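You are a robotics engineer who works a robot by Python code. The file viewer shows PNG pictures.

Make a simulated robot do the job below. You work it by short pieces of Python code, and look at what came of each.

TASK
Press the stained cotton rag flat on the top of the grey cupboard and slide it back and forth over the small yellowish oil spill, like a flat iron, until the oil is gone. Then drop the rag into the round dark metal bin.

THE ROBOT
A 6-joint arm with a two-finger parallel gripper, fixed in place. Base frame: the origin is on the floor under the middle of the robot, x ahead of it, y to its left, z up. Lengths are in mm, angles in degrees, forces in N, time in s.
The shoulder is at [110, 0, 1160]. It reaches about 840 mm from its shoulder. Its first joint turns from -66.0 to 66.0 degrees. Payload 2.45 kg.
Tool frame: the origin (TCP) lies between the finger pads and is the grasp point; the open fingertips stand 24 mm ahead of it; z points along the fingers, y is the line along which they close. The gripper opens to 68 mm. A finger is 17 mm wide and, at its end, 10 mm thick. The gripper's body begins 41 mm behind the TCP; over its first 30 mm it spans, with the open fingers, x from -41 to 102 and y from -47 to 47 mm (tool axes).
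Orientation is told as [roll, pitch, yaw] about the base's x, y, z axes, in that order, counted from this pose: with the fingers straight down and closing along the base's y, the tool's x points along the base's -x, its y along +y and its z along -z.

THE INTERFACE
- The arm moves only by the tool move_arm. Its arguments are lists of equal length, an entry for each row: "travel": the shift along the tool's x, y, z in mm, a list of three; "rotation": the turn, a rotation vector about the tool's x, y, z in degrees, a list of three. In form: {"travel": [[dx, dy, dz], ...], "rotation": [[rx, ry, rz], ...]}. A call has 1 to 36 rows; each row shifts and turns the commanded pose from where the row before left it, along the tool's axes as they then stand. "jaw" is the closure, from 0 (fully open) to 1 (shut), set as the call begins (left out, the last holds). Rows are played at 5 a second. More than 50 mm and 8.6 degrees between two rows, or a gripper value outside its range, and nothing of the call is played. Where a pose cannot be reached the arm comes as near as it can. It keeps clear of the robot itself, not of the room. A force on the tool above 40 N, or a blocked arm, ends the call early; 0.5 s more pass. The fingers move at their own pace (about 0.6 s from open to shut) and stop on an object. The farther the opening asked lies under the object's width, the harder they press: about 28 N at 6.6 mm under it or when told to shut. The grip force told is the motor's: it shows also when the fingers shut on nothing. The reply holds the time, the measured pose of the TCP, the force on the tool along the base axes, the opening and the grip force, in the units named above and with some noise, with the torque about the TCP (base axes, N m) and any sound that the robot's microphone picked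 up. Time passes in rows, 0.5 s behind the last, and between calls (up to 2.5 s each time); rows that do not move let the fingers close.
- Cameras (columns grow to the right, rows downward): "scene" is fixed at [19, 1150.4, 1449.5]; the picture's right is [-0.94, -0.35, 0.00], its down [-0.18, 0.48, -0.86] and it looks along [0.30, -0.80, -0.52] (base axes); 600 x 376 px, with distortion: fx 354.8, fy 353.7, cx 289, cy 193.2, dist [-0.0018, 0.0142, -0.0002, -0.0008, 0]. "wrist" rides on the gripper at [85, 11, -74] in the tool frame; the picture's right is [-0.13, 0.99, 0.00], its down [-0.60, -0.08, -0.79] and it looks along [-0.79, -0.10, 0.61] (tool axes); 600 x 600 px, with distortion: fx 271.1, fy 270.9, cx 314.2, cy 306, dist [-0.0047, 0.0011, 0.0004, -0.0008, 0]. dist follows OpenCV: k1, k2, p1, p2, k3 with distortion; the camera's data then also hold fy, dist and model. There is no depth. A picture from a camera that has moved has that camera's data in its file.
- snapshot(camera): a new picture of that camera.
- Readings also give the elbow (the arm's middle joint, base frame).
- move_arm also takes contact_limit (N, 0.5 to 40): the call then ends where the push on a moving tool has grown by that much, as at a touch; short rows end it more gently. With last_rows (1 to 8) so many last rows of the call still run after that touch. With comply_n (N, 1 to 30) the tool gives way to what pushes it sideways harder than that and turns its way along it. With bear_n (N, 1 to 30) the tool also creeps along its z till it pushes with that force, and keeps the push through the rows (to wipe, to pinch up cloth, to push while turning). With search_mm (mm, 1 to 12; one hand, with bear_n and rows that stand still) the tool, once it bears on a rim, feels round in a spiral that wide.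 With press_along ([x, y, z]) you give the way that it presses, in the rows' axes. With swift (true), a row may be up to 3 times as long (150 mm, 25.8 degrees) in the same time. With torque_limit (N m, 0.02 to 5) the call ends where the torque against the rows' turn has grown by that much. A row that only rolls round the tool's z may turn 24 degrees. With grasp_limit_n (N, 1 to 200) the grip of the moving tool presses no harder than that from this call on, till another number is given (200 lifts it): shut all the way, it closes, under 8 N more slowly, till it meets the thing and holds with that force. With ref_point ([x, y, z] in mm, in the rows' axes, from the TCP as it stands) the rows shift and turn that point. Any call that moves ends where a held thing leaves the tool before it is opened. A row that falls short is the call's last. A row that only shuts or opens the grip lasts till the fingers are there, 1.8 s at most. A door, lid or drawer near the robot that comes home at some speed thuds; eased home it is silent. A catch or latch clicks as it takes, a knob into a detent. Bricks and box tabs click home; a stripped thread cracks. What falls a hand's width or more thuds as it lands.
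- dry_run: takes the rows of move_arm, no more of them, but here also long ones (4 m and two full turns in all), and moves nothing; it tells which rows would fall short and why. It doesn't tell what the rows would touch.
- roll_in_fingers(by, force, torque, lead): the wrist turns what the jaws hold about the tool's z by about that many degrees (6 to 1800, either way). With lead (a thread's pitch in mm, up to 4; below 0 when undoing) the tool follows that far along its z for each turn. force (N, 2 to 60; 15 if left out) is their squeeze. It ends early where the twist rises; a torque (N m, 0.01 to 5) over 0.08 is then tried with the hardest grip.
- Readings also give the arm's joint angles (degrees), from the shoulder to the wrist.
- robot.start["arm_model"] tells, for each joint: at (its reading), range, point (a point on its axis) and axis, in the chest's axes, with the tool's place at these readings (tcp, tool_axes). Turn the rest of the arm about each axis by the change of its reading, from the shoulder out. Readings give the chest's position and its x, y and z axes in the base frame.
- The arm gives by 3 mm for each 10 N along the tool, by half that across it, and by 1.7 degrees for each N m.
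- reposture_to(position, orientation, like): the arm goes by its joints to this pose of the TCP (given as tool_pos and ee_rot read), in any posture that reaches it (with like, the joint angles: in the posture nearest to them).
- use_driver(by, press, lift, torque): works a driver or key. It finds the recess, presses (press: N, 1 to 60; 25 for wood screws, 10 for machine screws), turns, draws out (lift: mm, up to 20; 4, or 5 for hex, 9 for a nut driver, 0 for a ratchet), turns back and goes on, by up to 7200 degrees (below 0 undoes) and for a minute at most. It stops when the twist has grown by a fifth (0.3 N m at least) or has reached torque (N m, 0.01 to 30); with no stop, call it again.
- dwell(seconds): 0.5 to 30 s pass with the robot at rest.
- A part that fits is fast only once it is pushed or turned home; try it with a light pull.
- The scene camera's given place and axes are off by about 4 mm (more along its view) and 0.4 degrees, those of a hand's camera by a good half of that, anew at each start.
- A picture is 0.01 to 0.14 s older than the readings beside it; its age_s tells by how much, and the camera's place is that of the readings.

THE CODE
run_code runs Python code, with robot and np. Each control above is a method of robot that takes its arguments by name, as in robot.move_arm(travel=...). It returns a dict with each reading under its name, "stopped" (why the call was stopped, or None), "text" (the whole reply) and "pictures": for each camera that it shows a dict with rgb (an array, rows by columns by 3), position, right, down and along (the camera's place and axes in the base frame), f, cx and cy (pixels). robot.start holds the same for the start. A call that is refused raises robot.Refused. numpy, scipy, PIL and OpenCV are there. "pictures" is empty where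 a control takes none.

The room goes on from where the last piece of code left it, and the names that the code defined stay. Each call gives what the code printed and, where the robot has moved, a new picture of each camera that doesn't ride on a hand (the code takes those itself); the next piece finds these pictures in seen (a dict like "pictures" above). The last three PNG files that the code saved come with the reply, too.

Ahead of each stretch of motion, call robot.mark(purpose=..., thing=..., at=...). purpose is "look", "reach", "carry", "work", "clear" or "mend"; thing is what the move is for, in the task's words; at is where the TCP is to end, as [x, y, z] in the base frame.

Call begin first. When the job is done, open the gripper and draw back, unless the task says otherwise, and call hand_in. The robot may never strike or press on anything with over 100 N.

Request:
begin()

```text
The code runs in /workdir/runs/start0.
t: 0.0
tool_pos: [428.2, 78.1, 1184.9]
ee_rot: [0.0, 0.0, 0.1]
wrist_force: [-0.2, 0.9, -0.7]
moment: [-0.02, 0.01, 0.03]
width: 68.0
finger_force: 0.0
joint angles: [-13.9, -4.6, 0.0, 118.8, 0.0, 65.8, 13.9]
elbow: [114.1, 2.3, 1479.0]
chest position: [109.6, 0.1, 1159.4]
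chest axes: [[1.0, 0.0004, 0.0], [-0.0004, 1.0, 0.0], [0.0, 0.0, 1.0]]
at 0 s; pictures: scene
```

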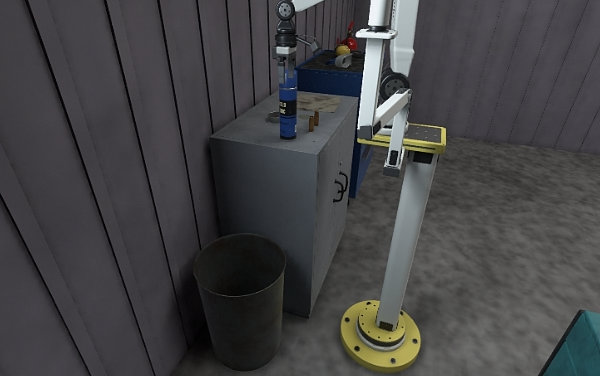

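```python
from PIL import Image
import cv2
print(robot.start.keys())
print(robot.start['arm_model'])
print(robot.start['text'])
s=robot.snapshot(camera='scene'); w=robot.snapshot(camera='wrist')
print(s.keys()); print({k:v for k,v in w['pictures']['wrist'].items() if k!='rgb'})
print({k:v for k,v in s['pictures']['scene'].items() if k!='rgb'})
S0=s['pictures']['scene']; W0=w['pictures']['wrist']
Image.fromarray(S0['rgb']).crop((190,30,400,190)).resize((1260,960),Image.LANCZOS).save('s0.png')
Image.fromarray(W0['rgb']).resize((1200,1200),Image.LANCZOS).save('w0.png')
```

```text
dict_keys(['stopped', 'text', 't', 'tool_pos', 'ee_rot', 'wrist_force', 'moment', 'width', 'finger_force', 'joint angles', 'elbow', 'chest position', 'chest axes', 'pictures', 'arm_model'])
{'at': [-13.88, -4.56, 0.0, 118.76, 0.0, 65.79, 13.85], 'range': [[-64.0, 64.0], [-18.0, 155.0], [0.0, 0.0], [2.0, 147.0], [-164.0, 164.0], [-115.0, 115.0], [-172.0, 172.0]], 'point': [[0.0, 0.0, -118.0], [0.0, 0.0, 0.0], [-7.3, -1.8, 94.7], [3.3, 0.8, 318.1], [111.9, 27.7, 299.2], [318.6, 78.7, 203.5], [318.6, 78.7, 137.5]], 'axis': [[0.0, 0.0, -1.0], [-0.2399, 0.9708, 0.0], [0.0, 0.0, 0.0], [-0.2399, 0.9708, 0.0], [0.8855, 0.2188, -0.41], [-0.24, 0.9708, 0.0], [0.0001, 0.0, -1.0]], 'slides': [False, False, False, False, False, False, False], 'tcp': [318.6, 78.7, 26.5], 'tool_axes': [[-1.0, -0.0005, -0.0001], [-0.0005, 1.0, 0.0], [0.0001, 0.0, -1.0]]}
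t: 0.0
tool_pos: [428.2, 78.1, 1184.9]
ee_rot: [0.0, 0.0, 0.1]
wrist_force: [-0.2, 0.9, -0.7]
moment: [-0.02, 0.01, 0.03]
width: 68.0
finger_force: 0.0
joint angles: [-13.9, -4.6, 0.0, 118.8, 0.0, 65.8, 13.9]
elbow: [114.1, 2.3, 1479.0]
chest position: [109.6, 0.1, 1159.4]
chest axes: [[1.0, 0.0004, 0.0], [-0.0004, 1.0, 0.0], [0.0, 0.0, 1.0]]
dict_keys(['stopped', 'text', 'taken', 'pictures'])
{'position': array([ 342.4,   91.1, 1260.9]), 'right': array([0.1276, 0.9918, 0.001 ]), 'down': array([ 0.6049, -0.0786,  0.7924]), 'along': array([ 0.786 , -0.1006, -0.61  ]), 'f': 271.1, 'cx': 314.2, 'cy': 306.0, 'fy': 270.9, 'dist': array([-0.0047,  0.0011,  0.0004, -0.0008,  0.    ]), 'model': 'radial', 'age_s': 0.127}
{'position': array([  19. , 1150.4, 1449.5]), 'right': array([-0.9381, -0.3463,  0.    ]), 'down': array([-0.1788,  0.4844, -0.8564]), 'along': array([ 0.2965, -0.8034, -0.5163]), 'f': 354.8, 'cx': 289.0, 'cy': 193.2, 'fy': 353.7, 'dist': array([-0.0018,  0.0142, -0.0002, -0.0008,  0.    ]), 'model': 'radial', 'age_s': 0.13}
at 0 s; pictures: s0.png, w0.png
```

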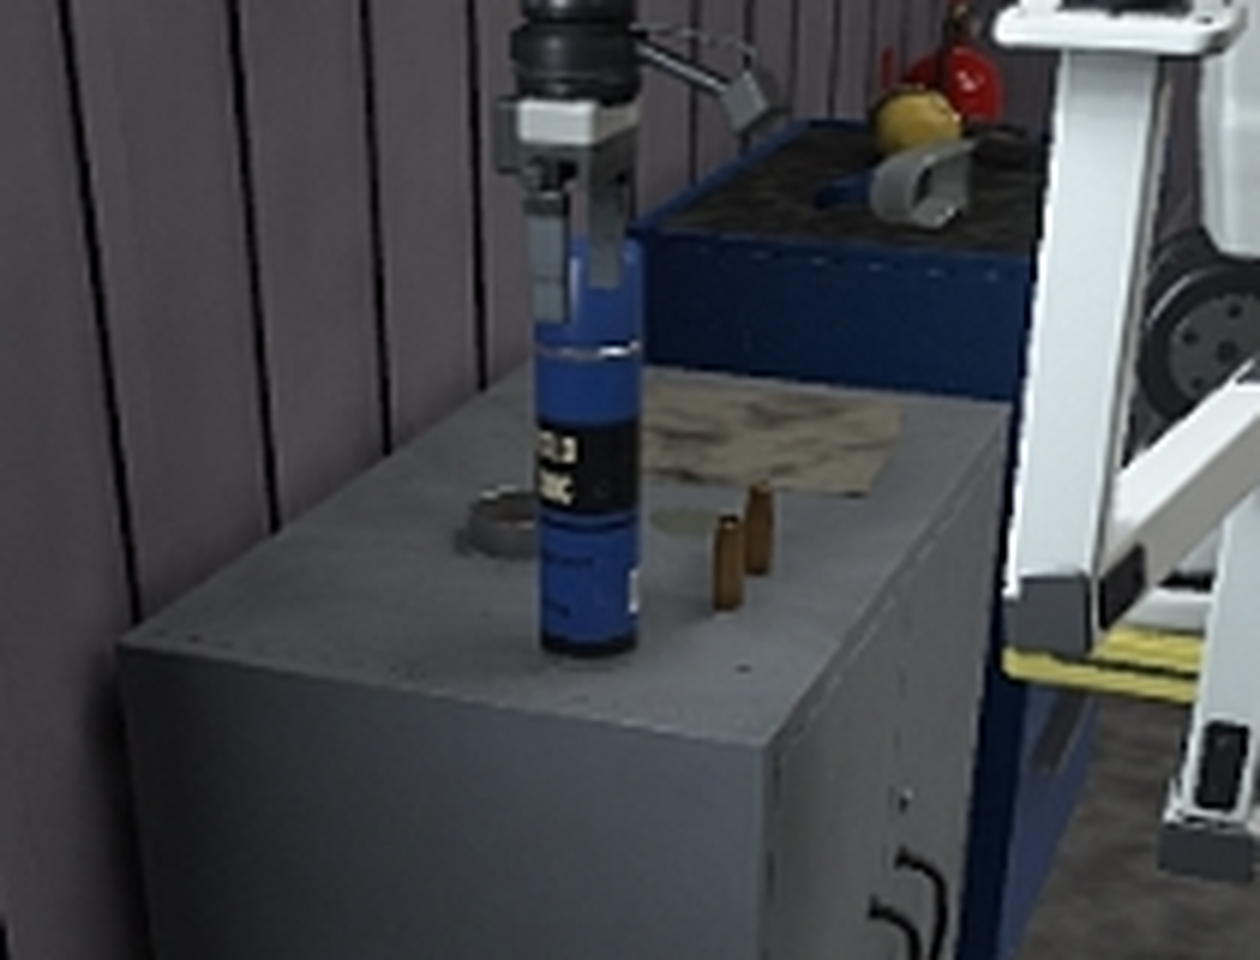

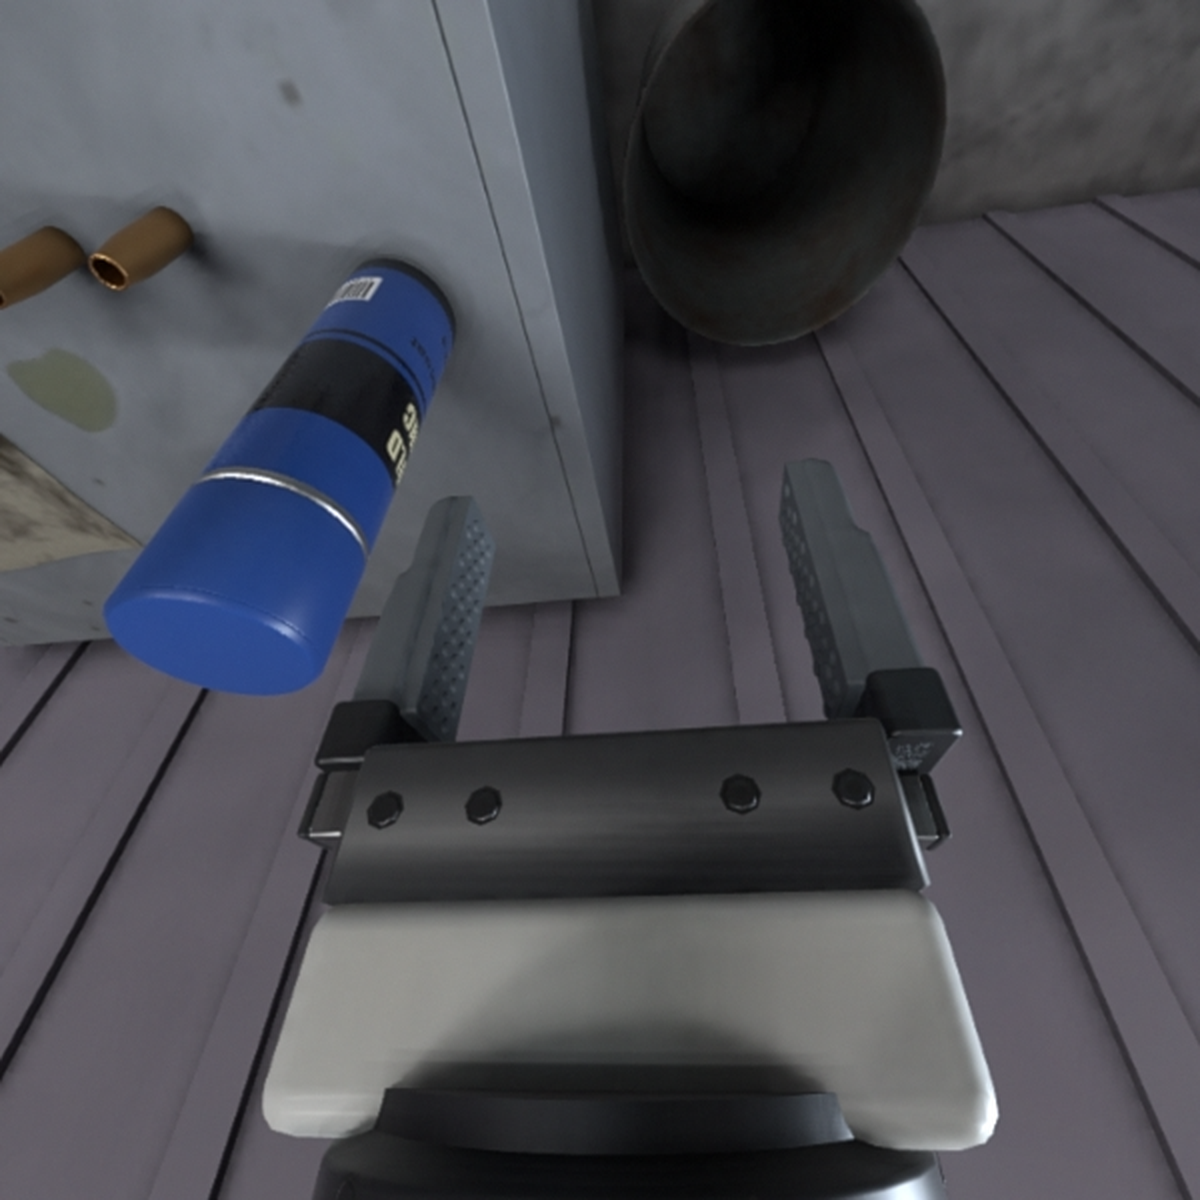

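```python
def ray(P,u,v):
    K=np.array([[P['f'],0,P['cx']],[0,P['fy'],P['cy']],[0,0,1]])
    n=cv2.undistortPoints(np.array([[[u,v]]],float),K,np.array(P['dist']))[0,0]
    d=P['right']*n[0]+P['down']*n[1]+P['along']
    return np.array(P['position'],float),d/np.linalg.norm(d)
def onz(P,u,v,z):
    o,d=ray(P,u,v); return o+d*(z-o[2])/d[2]
def tri(*obs):
    A=np.zeros((3,3));b=np.zeros(3);R=[]
    for P,u,v in obs:
        o,d=ray(P,u,v);M=np.eye(3)-np.outer(d,d);A+=M;b+=M@o;R.append((o,M))
    x=np.linalg.solve(A,b);return x.round(1),[round(float(np.linalg.norm(M@(x-o))),1) for o,M in R]
def proj(P,X):
    X=np.atleast_2d(np.array(X,float))-P['position']
    c=np.stack([X@P['right'],X@P['down'],X@P['along']],1)
    K=np.array([[P['f'],0,P['cx']],[0,P['fy'],P['cy']],[0,0,1]])
    return cv2.projectPoints(c,np.zeros(3),np.zeros(3),K,np.array(P['dist']))[0][:,0]
sz=lambda x,y:(S0,190+x/6-.5,30+y/6-.5)
wz=lambda x,y:(W0,x/2-.5,y/2-.5)
print('corner',tri(sz(120,645),wz(620,595)))
print('spill',tri(sz(686,521),wz(65,390)))
print('tube1 top',tri(sz(729,519),wz(108,271)))
print('can top',tri(sz(588,240),wz(210,645)))
print('spot',tri(sz(744,667),wz(290,93)))
```

```text
corner (array([764. ,  28.2, 914.9]), [4.1, 4.1])
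spill (array([ 482.9, -294.5,  932.7]), [0.4, 0.4])
tube1 top (array([ 410.1, -157.5,  986.4]), [1.3, 1.3])
can top (array([ 460.6,  -45.2, 1177.6]), [7.1, 7.1])
spot (array([371.1, -69.2, 921.5]), [1.7, 1.7])
at 0 s; pictures: none, as the robot has not moved
```

```python
Z=925
for n,p in dict(fl=(765,745),bl=(120,645),fr=(1010,405),br=(530,365),ragA=(868,494),ragB=(905,402),ragC=(645,484),ragD=(645,378),spill=(686,521),t1=(728,605),t2=(759,570),can=(590,645),ring=(505,545)).items():
    print(n,onz(*sz(*p),Z).round())
for n,p in dict(bl=(620,595),edge=(490,0),ragcorner=(143,547),rag2=(0,433),rag3=(0,572),spill=(65,390),s1=(8,368),s2=(105,430),s3=(55,350),s4=(118,405),t1=(168,232),t2=(58,250),can=(400,315),spot=(290,93)).items():
    print('w',n,onz(*wz(*p),Z).round())
Image.fromarray(S0['rgb']).crop((170,210,330,376)).resize((960,996),Image.LANCZOS).save('s1.png')
```

```text
fl [321.  47. 925.]
bl [757.  43. 925.]
fr [ 321. -705.  925.]
br [ 761. -681.  925.]
ragA [ 377. -425.  925.]
ragB [ 409. -683.  925.]
ragC [ 547. -388.  925.]
ragD [ 647. -676.  925.]
spill [ 489. -316.  925.]
t1 [ 409. -162.  925.]
t2 [ 408. -234.  925.]
can [471. -62. 925.]
ring [ 596. -220.  925.]
w bl [746.  30. 925.]
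w edge [357.  32. 925.]
w ragcorner [ 626. -375.  925.]
w rag2 [ 510. -380.  925.]
w rag3 [ 638. -533.  925.]
w spill [ 487. -303.  925.]
w s1 [ 469. -325.  925.]
w s2 [ 517. -304.  925.]
w s3 [ 462. -284.  925.]
w s4 [ 501. -278.  925.]
w t1 [ 414. -165.  925.]
w t2 [ 414. -230.  925.]
w can [470. -62. 925.]
w spot [372. -67. 925.]
at 0 s; pictures: s1.png
```

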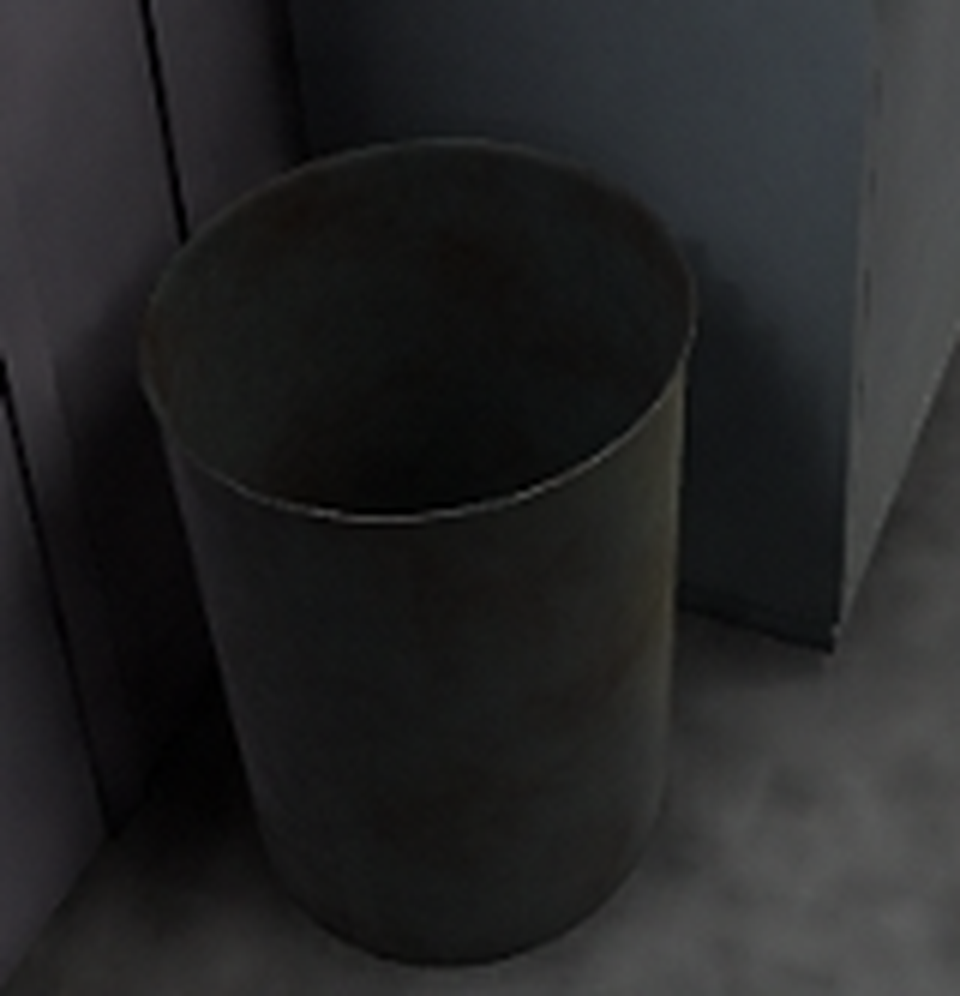

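```python
from scipy.optimize import least_squares
s1=lambda x,y:(S0,170+x/6-.5,210+y/6-.5)
obs=[s1(*p) for p in [(143,350),(190,245),(300,165),(450,138),(600,178),(695,290),(660,395),(550,485),(390,520),(250,495),(175,440)]]+[wz(*p) for p in [(625,190),(640,90),(690,15),(640,270),(690,328),(750,345),(820,328),(900,252),(945,120),(925,20)]]
def res(p): return [np.linalg.norm(onz(*o,p[2])[:2]-p[:2])-p[3] for o in obs]
r=least_squares(res,[550,300,550,170]);print(r.x,np.round(r.fun))
BIN=r.x
for z in (1100,1150,1160,1170,1180,1200):
    print(z,(proj(S0,[470,-62,z])[0]+.5-[190,30])*6,(proj(W0,[470,-62,z])[0]+.5)*2)
```

```text
[559.07283116 234.10775384 508.95167909 176.32061249] [ 2.  2.  8.  6. -3. -0. -3.  1.  3.  4.  3. -3.  4.  1. -3. -5. -5. -4.
 -5. -2. -2.]
1100 [591.52422354 374.8704385 ] [285.41713269 516.20523427]
1150 [591.37344113 290.42664579] [228.36090648 617.07947263]
1160 [591.34186116 273.11895937] [214.6066356  641.41933753]
1170 [591.30978554 255.66736511] [199.87794293 667.491215  ]
1180 [591.27720474 238.06995749] [184.06726631 695.48558754]
1200 [591.21048833 202.42987214] [148.68205871 758.15540207]
at 0 s; pictures: none, as the robot has not moved
```

```python
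from scipy.spatial.transform import Rotation as Rot
from scipy.interpolate import CubicSpline, PchipInterpolator
R0=np.diag([-1.,1,-1])
def Rof(rpy): return Rot.from_euler('xyz',rpy,degrees=True).as_matrix()@R0
def rows(p0,rpy0,poses):
    p=np.array(p0,float);R=Rof(rpy0);T=[];W=[]
    for q,rpy in poses:
        Rn=Rof(rpy);T.append((R.T@(np.array(q,float)-p)).round(3).tolist());W.append(Rot.from_matrix(R.T@Rn).as_rotvec(degrees=True).round(3).tolist());p=np.array(q,float);R=Rn
    return dict(travel=T,rotation=W)
def ease(n,a=0.25,b=0.25):
    t=(np.arange(n)+.5)/n;v=np.minimum(1,np.minimum(t/a if a else 1,(1-t)/b if b else 1));return np.cumsum(v)/v.sum()
def path(pts,rpy0,rpy1,n,a=.25,b=.25):
    pts=np.array(pts,float);s=np.r_[0,np.cumsum(np.linalg.norm(np.diff(pts,axis=0),axis=1))]
    f=PchipInterpolator(s/s[-1],pts);e=ease(n,a,b)
    return [(f(min(u,1)),np.array(rpy0)*(1-u)+np.array(rpy1)*u) for u in e]
def show(r):
    print({k:r.get(k) for k in ['stopped','t','tool_pos','ee_rot','wrist_force','moment','width','finger_force','joint angles']})
last=robot.start
P=path([last['tool_pos'],(425,45,1232),(430,-60,1250),(450,-180,1228),(480,-340,1145),(490,-415,1070)],last['ee_rot'],[0,0,90],18,.2,.25)
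rw=rows(last['tool_pos'],last['ee_rot'],P)
for (q,a),t in zip(P,rw['travel']):print(q.round(),a.round(),round(np.linalg.norm(t)))
print(robot.dry_run(**rw)['text'])
```

```text
[ 428.   76. 1191.] [0. 0. 1.] 7
[ 426.   67. 1208.] [0. 0. 4.] 20
[ 425.   49. 1230.] [0. 0. 8.] 28
[ 426.   16. 1241.] [ 0.  0. 14.] 35
[ 428.  -27. 1248.] [ 0.  0. 21.] 44
[ 431.  -70. 1250.] [ 0.  0. 27.] 42
[ 437. -110. 1245.] [ 0.  0. 34.] 41
[ 444. -150. 1236.] [ 0.  0. 40.] 42
[ 452. -189. 1225.] [ 0.  0. 46.] 41
[ 459. -227. 1211.] [ 0.  0. 53.] 41
[ 466. -264. 1193.] [ 0.  0. 59.] 42
[ 473. -300. 1172.] [ 0.  0. 66.] 42
[ 479. -334. 1149.] [ 0.  0. 72.] 41
[ 484. -365. 1124.] [ 0.  0. 79.] 40
[ 487. -388. 1102.] [ 0.  0. 84.] 32
[ 489. -403. 1084.] [ 0.  0. 87.] 23
[ 490. -412. 1074.] [ 0.  0. 89.] 14
[ 490. -415. 1070.] [ 0.  0. 90.] 5
every row is in reach
at 0 s; pictures: scene
```

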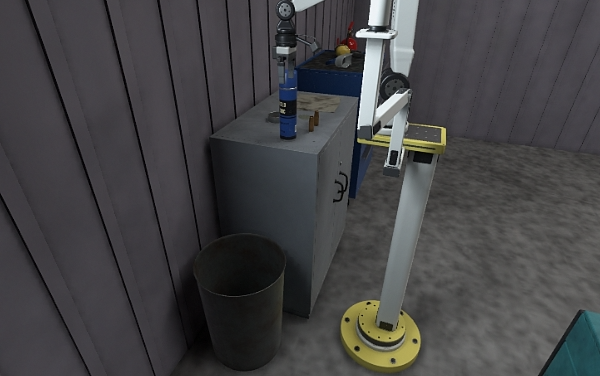

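```python
robot.mark(purpose='reach',thing='stained cotton rag',at=[490,-415,1070])
last=robot.move_arm(**rw,jaw=0);show(last)
def snap(tag):
    W=robot.snapshot(camera='wrist')['pictures']['wrist'];S=robot.snapshot(camera='scene')['pictures']['scene']
    Image.fromarray(W['rgb']).resize((1200,1200),Image.LANCZOS).save(f'w{tag}.png')
    Image.fromarray(S['rgb']).crop((190,30,400,190)).resize((1260,960),Image.LANCZOS).save(f's{tag}.png')
    return W,S
W1,S1=snap('1')
```

```text
{'stopped': None, 't': 4.1, 'tool_pos': [490.1, -414.3, 1071.5], 'ee_rot': [0.2, 0.0, 89.8], 'wrist_force': [-0.7, 0.0, -0.6], 'moment': [0.05, 0.0, 0.02], 'width': 68.0, 'finger_force': 0.1, 'joint angles': [47.4, 43.8, 0.0, 71.5, -0.1, 64.9, -137.3]}
at 4 s; pictures: scene, w1.png, s1.png
```

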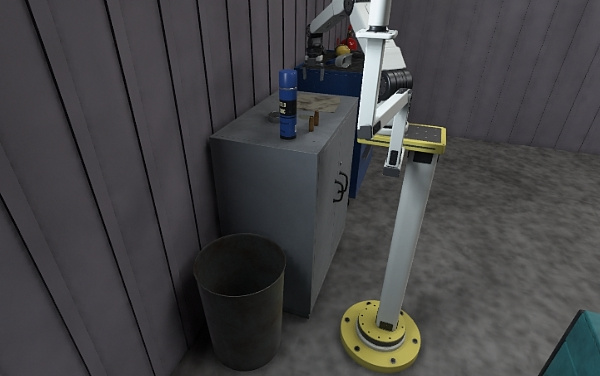

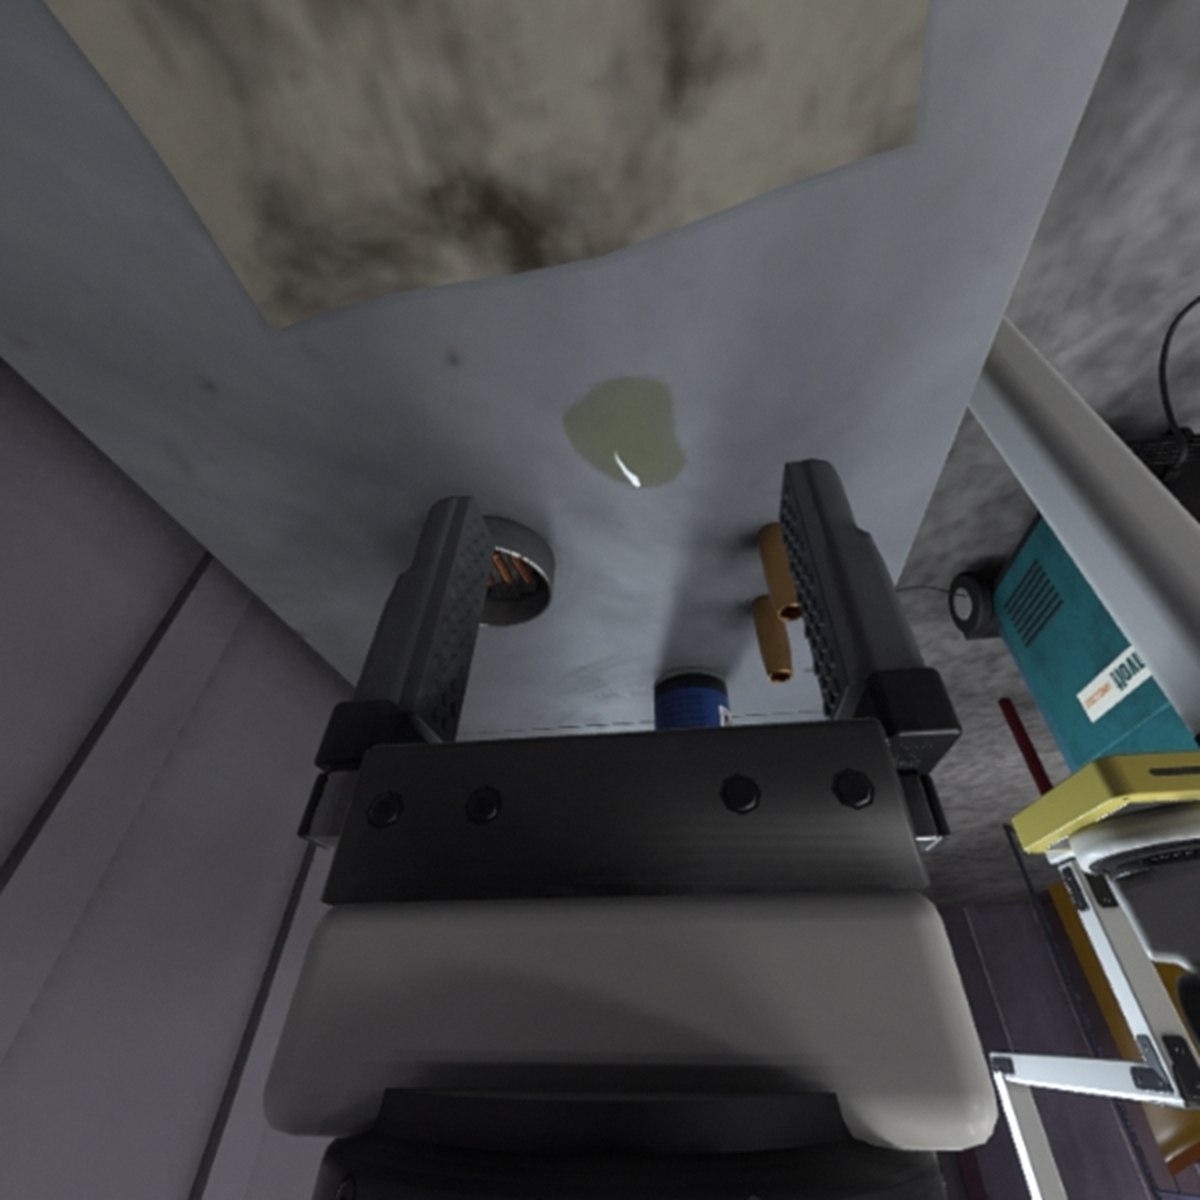

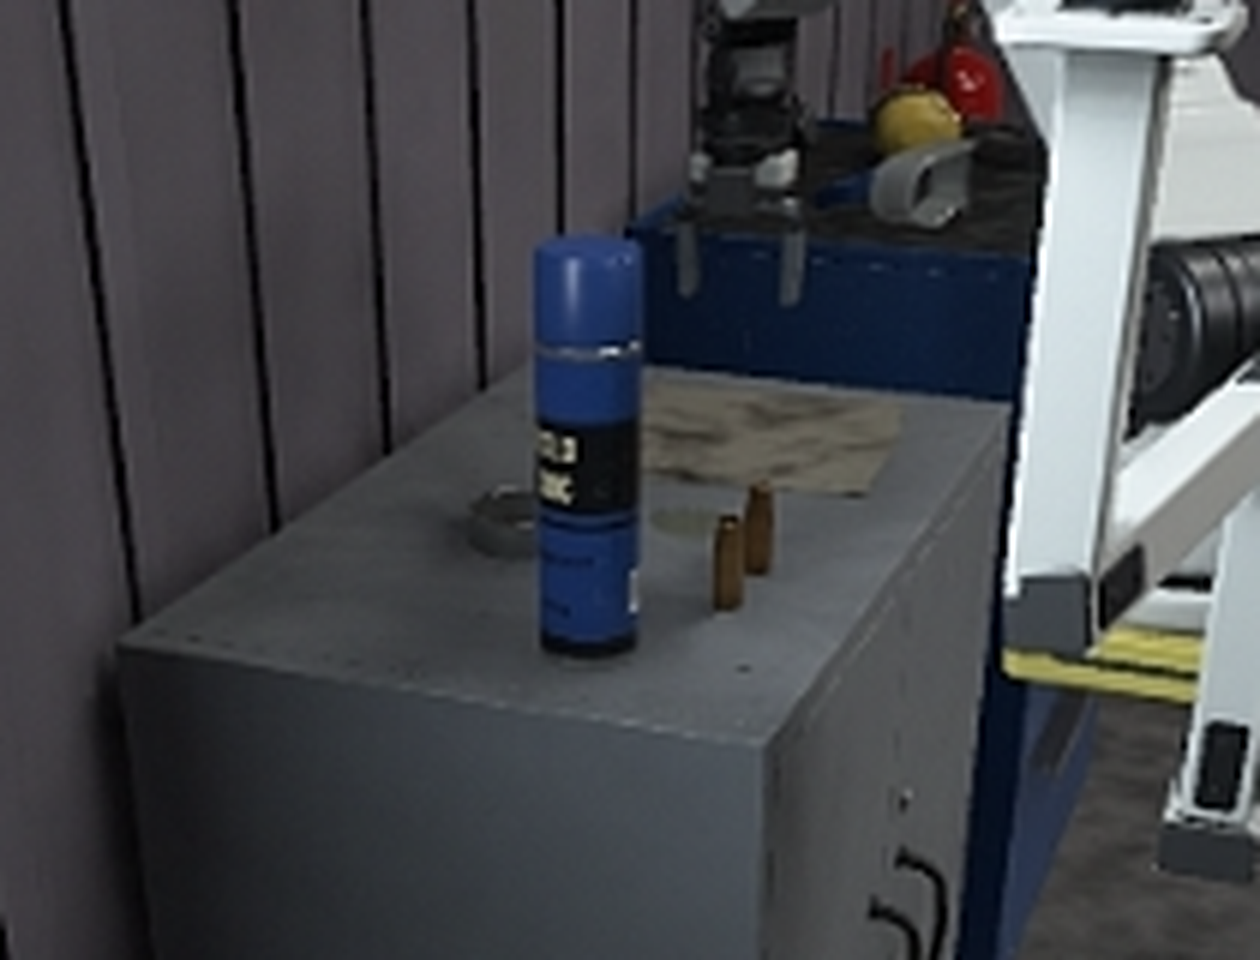

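```python
w1=lambda x,y:(W1,x/2-.5,y/2-.5)
print(tri(wz(143,547),w1(277,329)),tri(wz(96,482),w1(453,358)),tri(wz(108,271),w1(780,677)),tri(wz(65,390),w1(627,430)),tri(w1(917,142),sz(868,494)))
from PIL import ImageDraw
def top(P,name,z=925,x0=320,x1=720,y0=-520,y1=-150,k=3):
    # picture: right=+x, up=+y
    xs=np.arange(x0,x1,1/k);ys=np.arange(y1,y0,-1/k);X,Y=np.meshgrid(xs,ys)
    D=np.stack([X,Y,np.full_like(X,z)],-1)-P['position']
    a=D@P['along'];u=D@P['right']/a;v=D@P['down']/a;r2=u*u+v*v;k1,k2,p1,p2,_=P['dist'];g=1+k1*r2+k2*r2*r2
    U=(u*g+2*p1*u*v+p2*(r2+2*u*u))*P['f']+P['cx'];V=(v*g+p1*(r2+2*v*v)+2*p2*u*v)*P['fy']+P['cy']
    U[a<1]=-10
    im=Image.fromarray(cv2.remap(P['rgb'],U.astype('f4'),V.astype('f4'),cv2.INTER_CUBIC));d=ImageDraw.Draw(im)
    for x in range(350,x1,50):d.line([((x-x0)*k,0),((x-x0)*k,im.height)],fill=(255,255,0));d.text(((x-x0)*k+3,3),str(x))
    for y in range(-700,y1,50):d.line([(0,(y1-y)*k),(im.width,(y1-y)*k)],fill=(255,255,0));d.text((3,(y1-y)*k+3),str(y))
    im.save(name)
top(W1,'t1.png')
```

```text
(array([ 645.5, -406.7,  902.1]), [0.2, 0.2]) (array([ 573.6, -383.7,  900.9]), [1.0, 1.0]) (array([ 418.7, -178.6,  962.4]), [1.3, 1.3]) (array([ 499.3, -334.2,  898.9]), [1.4, 1.4]) (array([ 385.9, -441.3,  917.7]), [4.9, 4.9])
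at 4 s; pictures: t1.png
```

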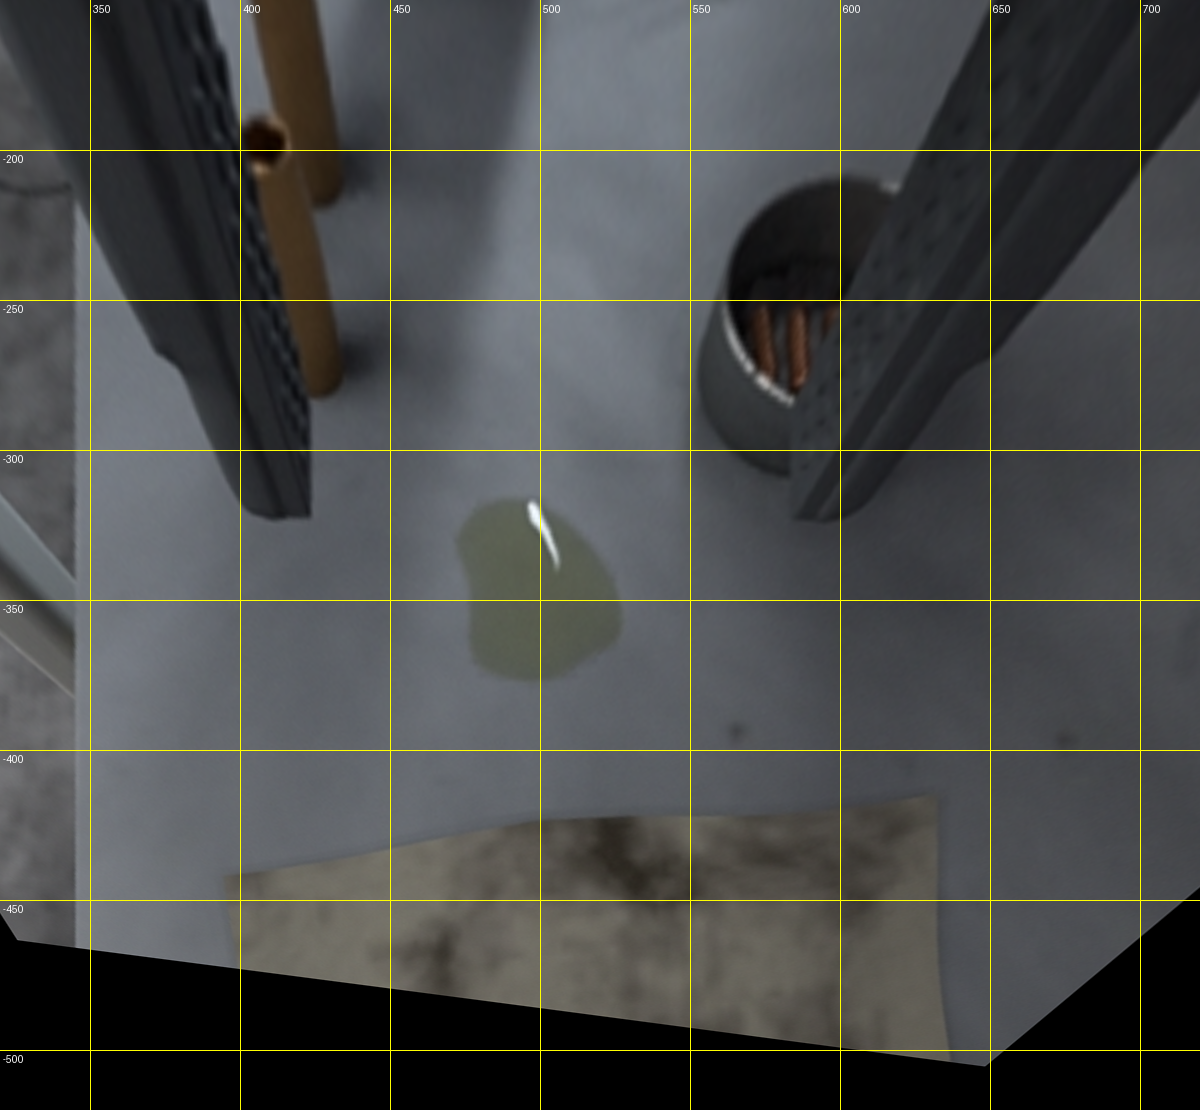

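```python
Z=900
top(W1,'t1.png',z=900)
top(W0,'t0.png',z=900,y0=-520,y1=50,k=2)
for n,p in dict(fl=(765,745),bl=(120,645),fr=(1010,405),br=(530,365),ragA=(868,494),ragB=(905,402),ragC=(645,484),ragD=(645,378),spill=(686,521),t1=(728,605),t2=(759,570),can=(590,645),ring=(505,545)).items():
    print(n,onz(*sz(*p),Z).round())
print(proj(S1,[490.1,-414.3,1071.5-24])[0], sz(740,300)[1:])
```

```text
fl [336.  -6. 900.]
bl [792. -10. 900.]
fr [ 335. -794.  900.]
br [ 796. -769.  900.]
ragA [ 394. -500.  900.]
ragB [ 427. -770.  900.]
ragC [ 572. -462.  900.]
ragD [ 677. -764.  900.]
spill [ 512. -386.  900.]
t1 [ 427. -224.  900.]
t2 [ 427. -300.  900.]
can [ 493. -120.  900.]
ring [ 623. -286.  900.]
[311.06821929  83.42318183] (312.8333333333333, 79.5)
at 4 s; pictures: t1.png, t0.png
```

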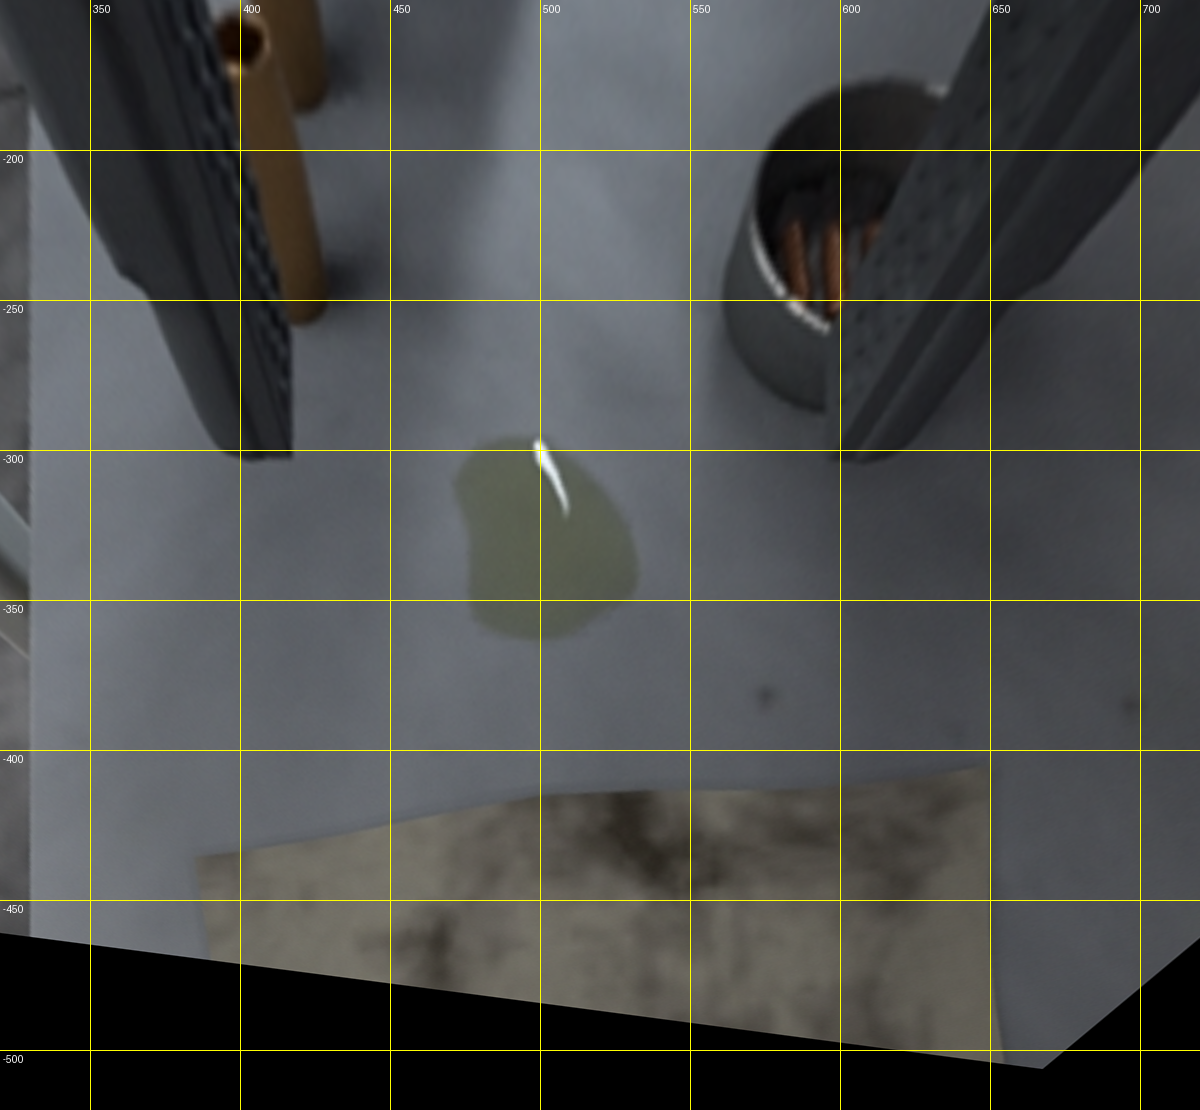

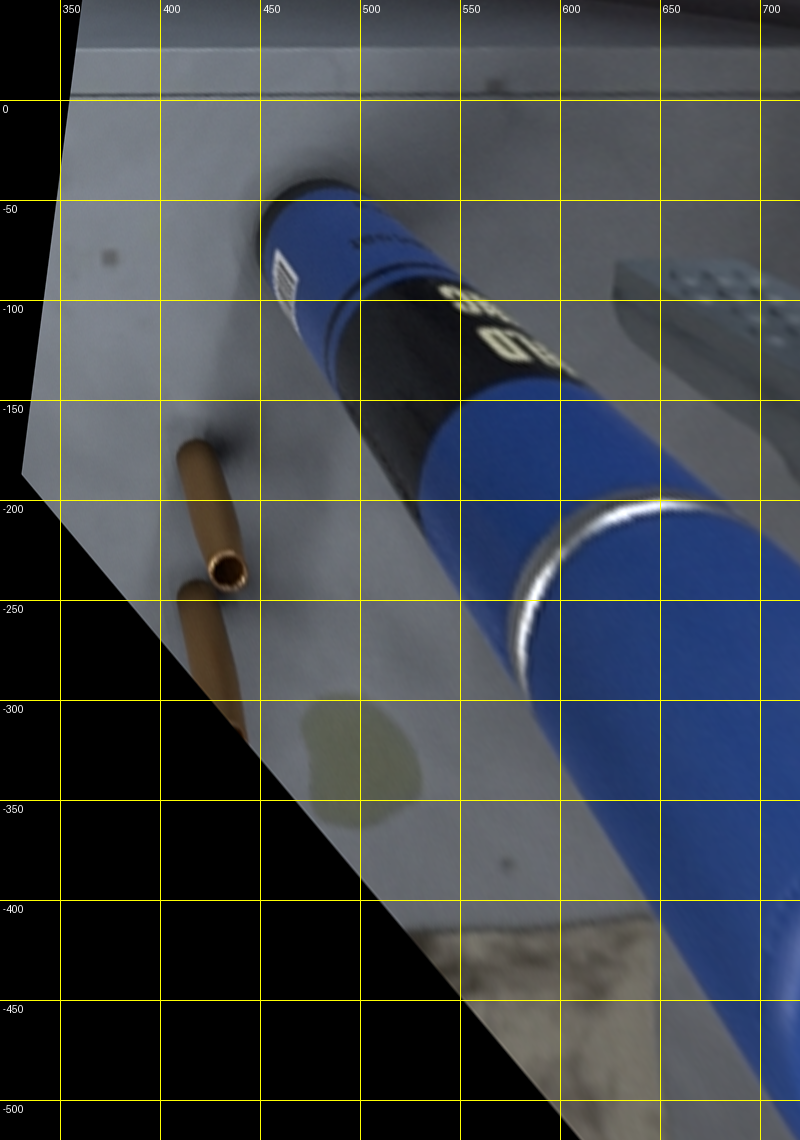

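```python
robot.mark(purpose='reach',thing='stained cotton rag',at=[450,-459,926])
P=path([last['tool_pos'],(462,-446,1000),(450,-459,955),(450,-459,935)],last['ee_rot'],[0,0,95],8,.3,.5)
last=robot.move_arm(**rows(last['tool_pos'],last['ee_rot'],P));show(last)
still=lambda n:dict(travel=[[0,0,0]]*n,rotation=[[0,0,0]]*n)
last=robot.move_arm(**still(6),bear_n=6);show(last);print(last['text'])
W2,S2=snap('2')
```

```text
{'stopped': None, 't': 6.1, 'tool_pos': [451.2, -460.1, 934.7], 'ee_rot': [-0.2, 0.1, 95.0], 'wrist_force': [0.0, -0.5, 0.2], 'moment': [0.0, -0.01, -0.02], 'width': 68.0, 'finger_force': 0.1, 'joint angles': [53.6, 58.3, 0.0, 69.9, 0.3, 51.7, -148.7]}
{'stopped': None, 't': 7.6, 'tool_pos': [450.5, -460.2, 925.4], 'ee_rot': [0.0, 0.0, 94.9], 'wrist_force': [-0.6, 0.3, 5.9], 'moment': [0.01, 0.14, -0.02], 'width': 68.0, 'finger_force': 0.1, 'joint angles': [53.5, 59.5, 0.0, 69.5, 0.0, 50.9, -148.4]}
t: 7.6
tool_pos: [450.5, -460.2, 925.4]
ee_rot: [0.0, 0.0, 94.9]
wrist_force: [-0.6, 0.3, 5.9]
mean force: [-0.28, 0.16, 2.05]
moment: [0.01, 0.14, -0.02]
width: 68.0
finger_force: 0.1
joint angles: [53.5, 59.5, 0.0, 69.5, 0.0, 50.9, -148.4]
elbow: [282.9, -231.1, 1295.6]
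joints allow a turn about the tool's z of: [320.0, -20.0]
chest position: [109.5, 0.2, 1159.4]
chest axes: [[1.0, 0.0, 0.0001], [0.0, 1.0, -0.0001], [-0.0001, 0.0001, 1.0]]
at 8 s; pictures: scene, w2.png, s2.png
```

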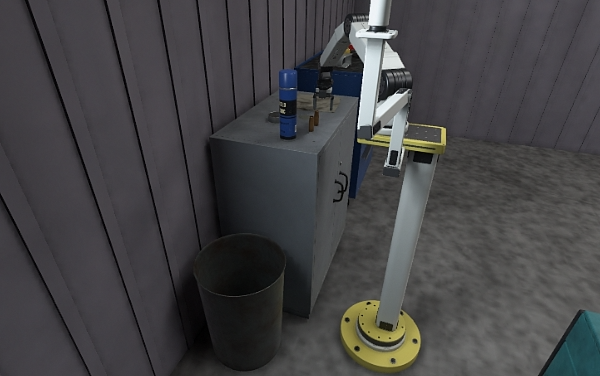

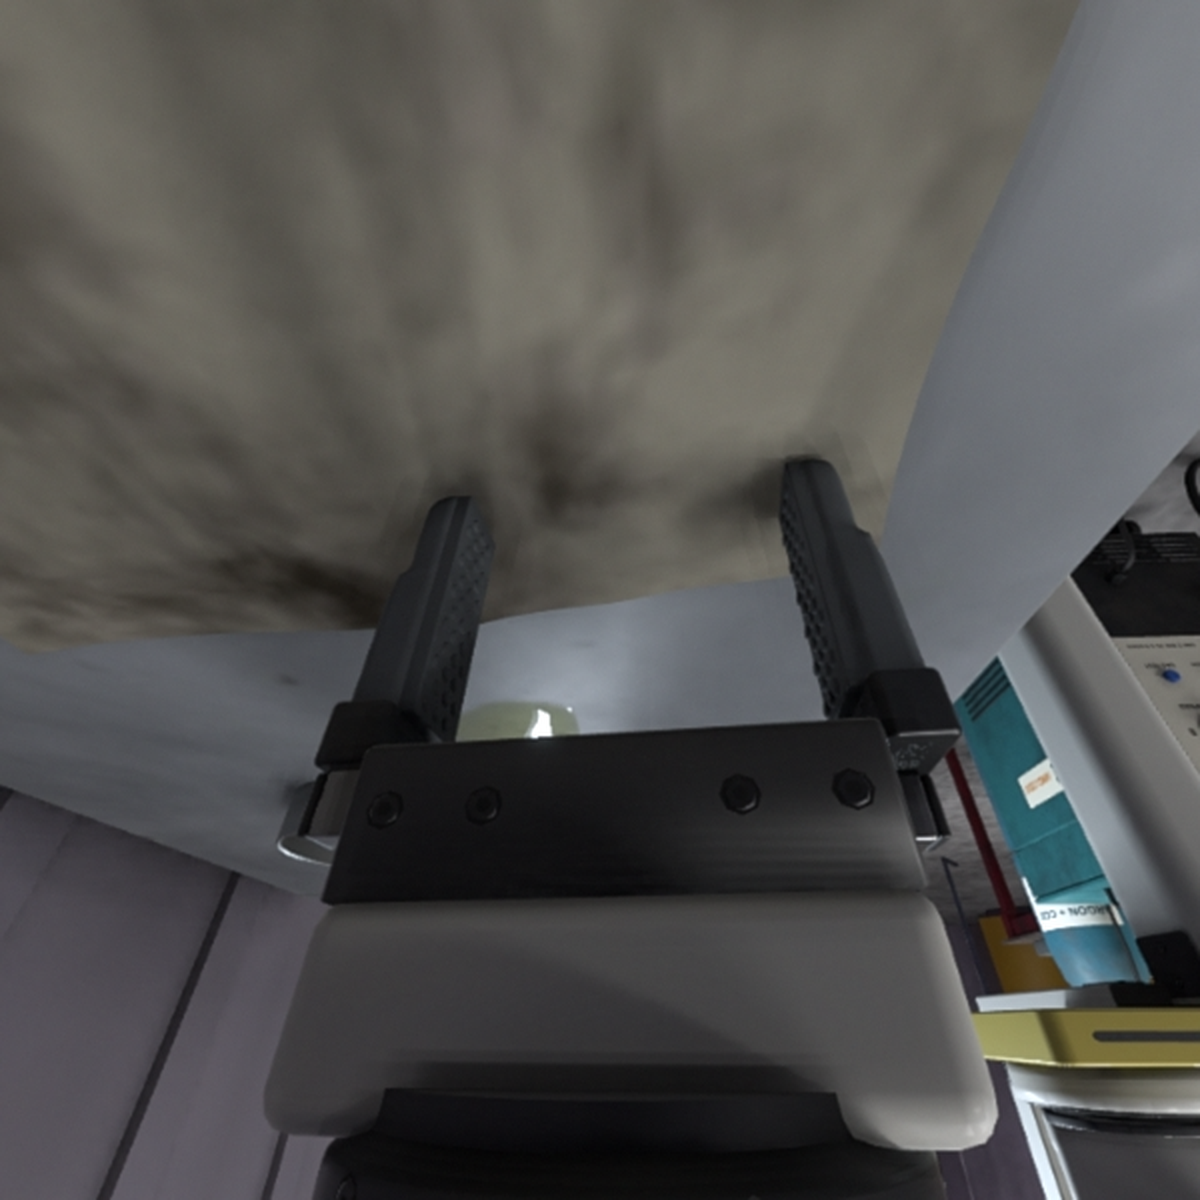

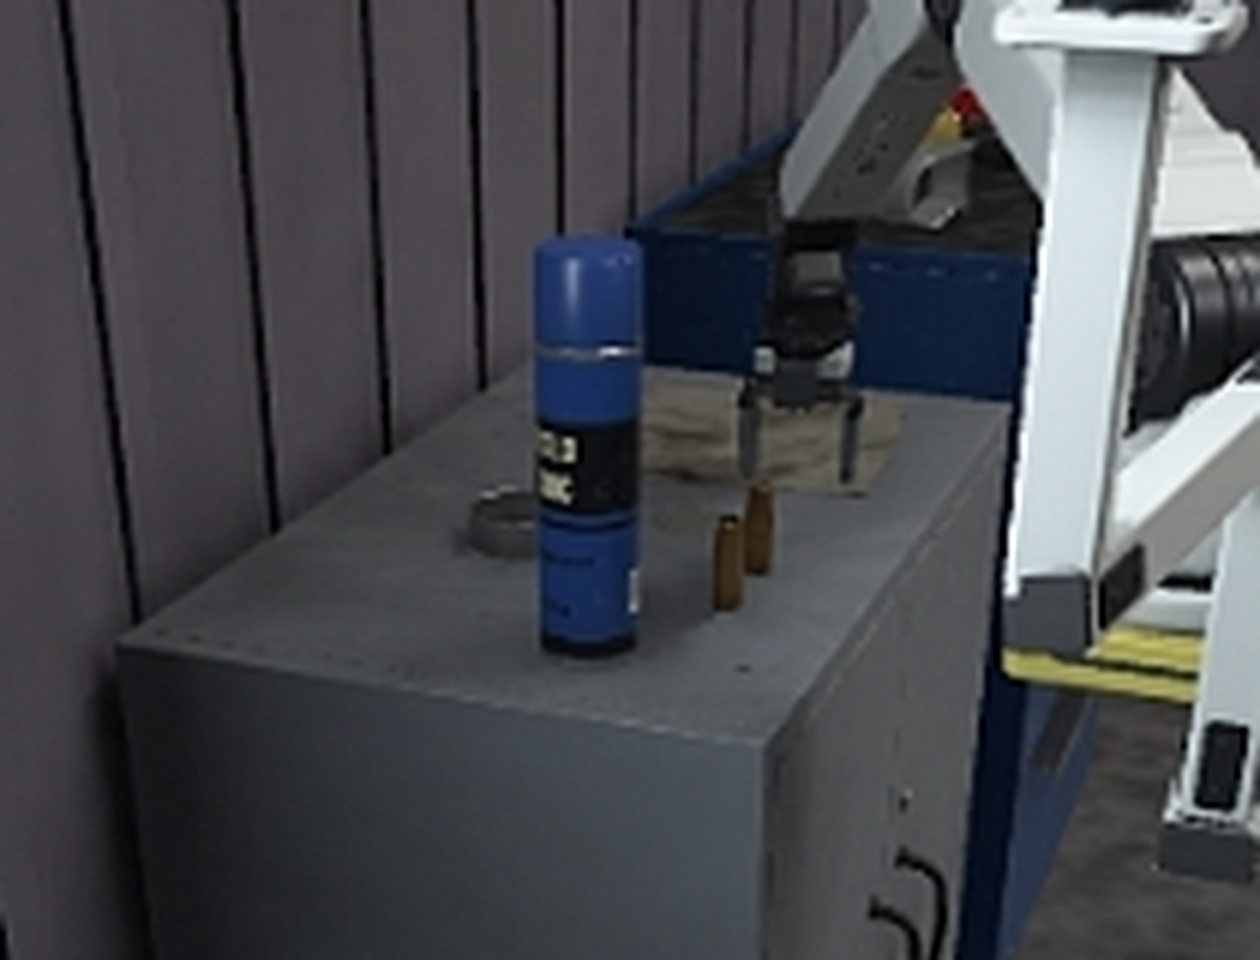

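```python
last=robot.move_arm(**still(5),bear_n=6,jaw=1);show(last)
W3,S3=snap('3')
```

```text
{'stopped': None, 't': 13.6, 'tool_pos': [450.7, -460.5, 925.5], 'ee_rot': [-0.2, 0.3, 95.0], 'wrist_force': [0.8, -0.4, 5.6], 'moment': [-0.01, 0.04, -0.02], 'width': 2.4, 'finger_force': 14.8, 'joint angles': [53.5, 59.4, 0.0, 69.8, 0.0, 50.5, -148.5]}
at 14 s; pictures: scene, w3.png, s3.png
```

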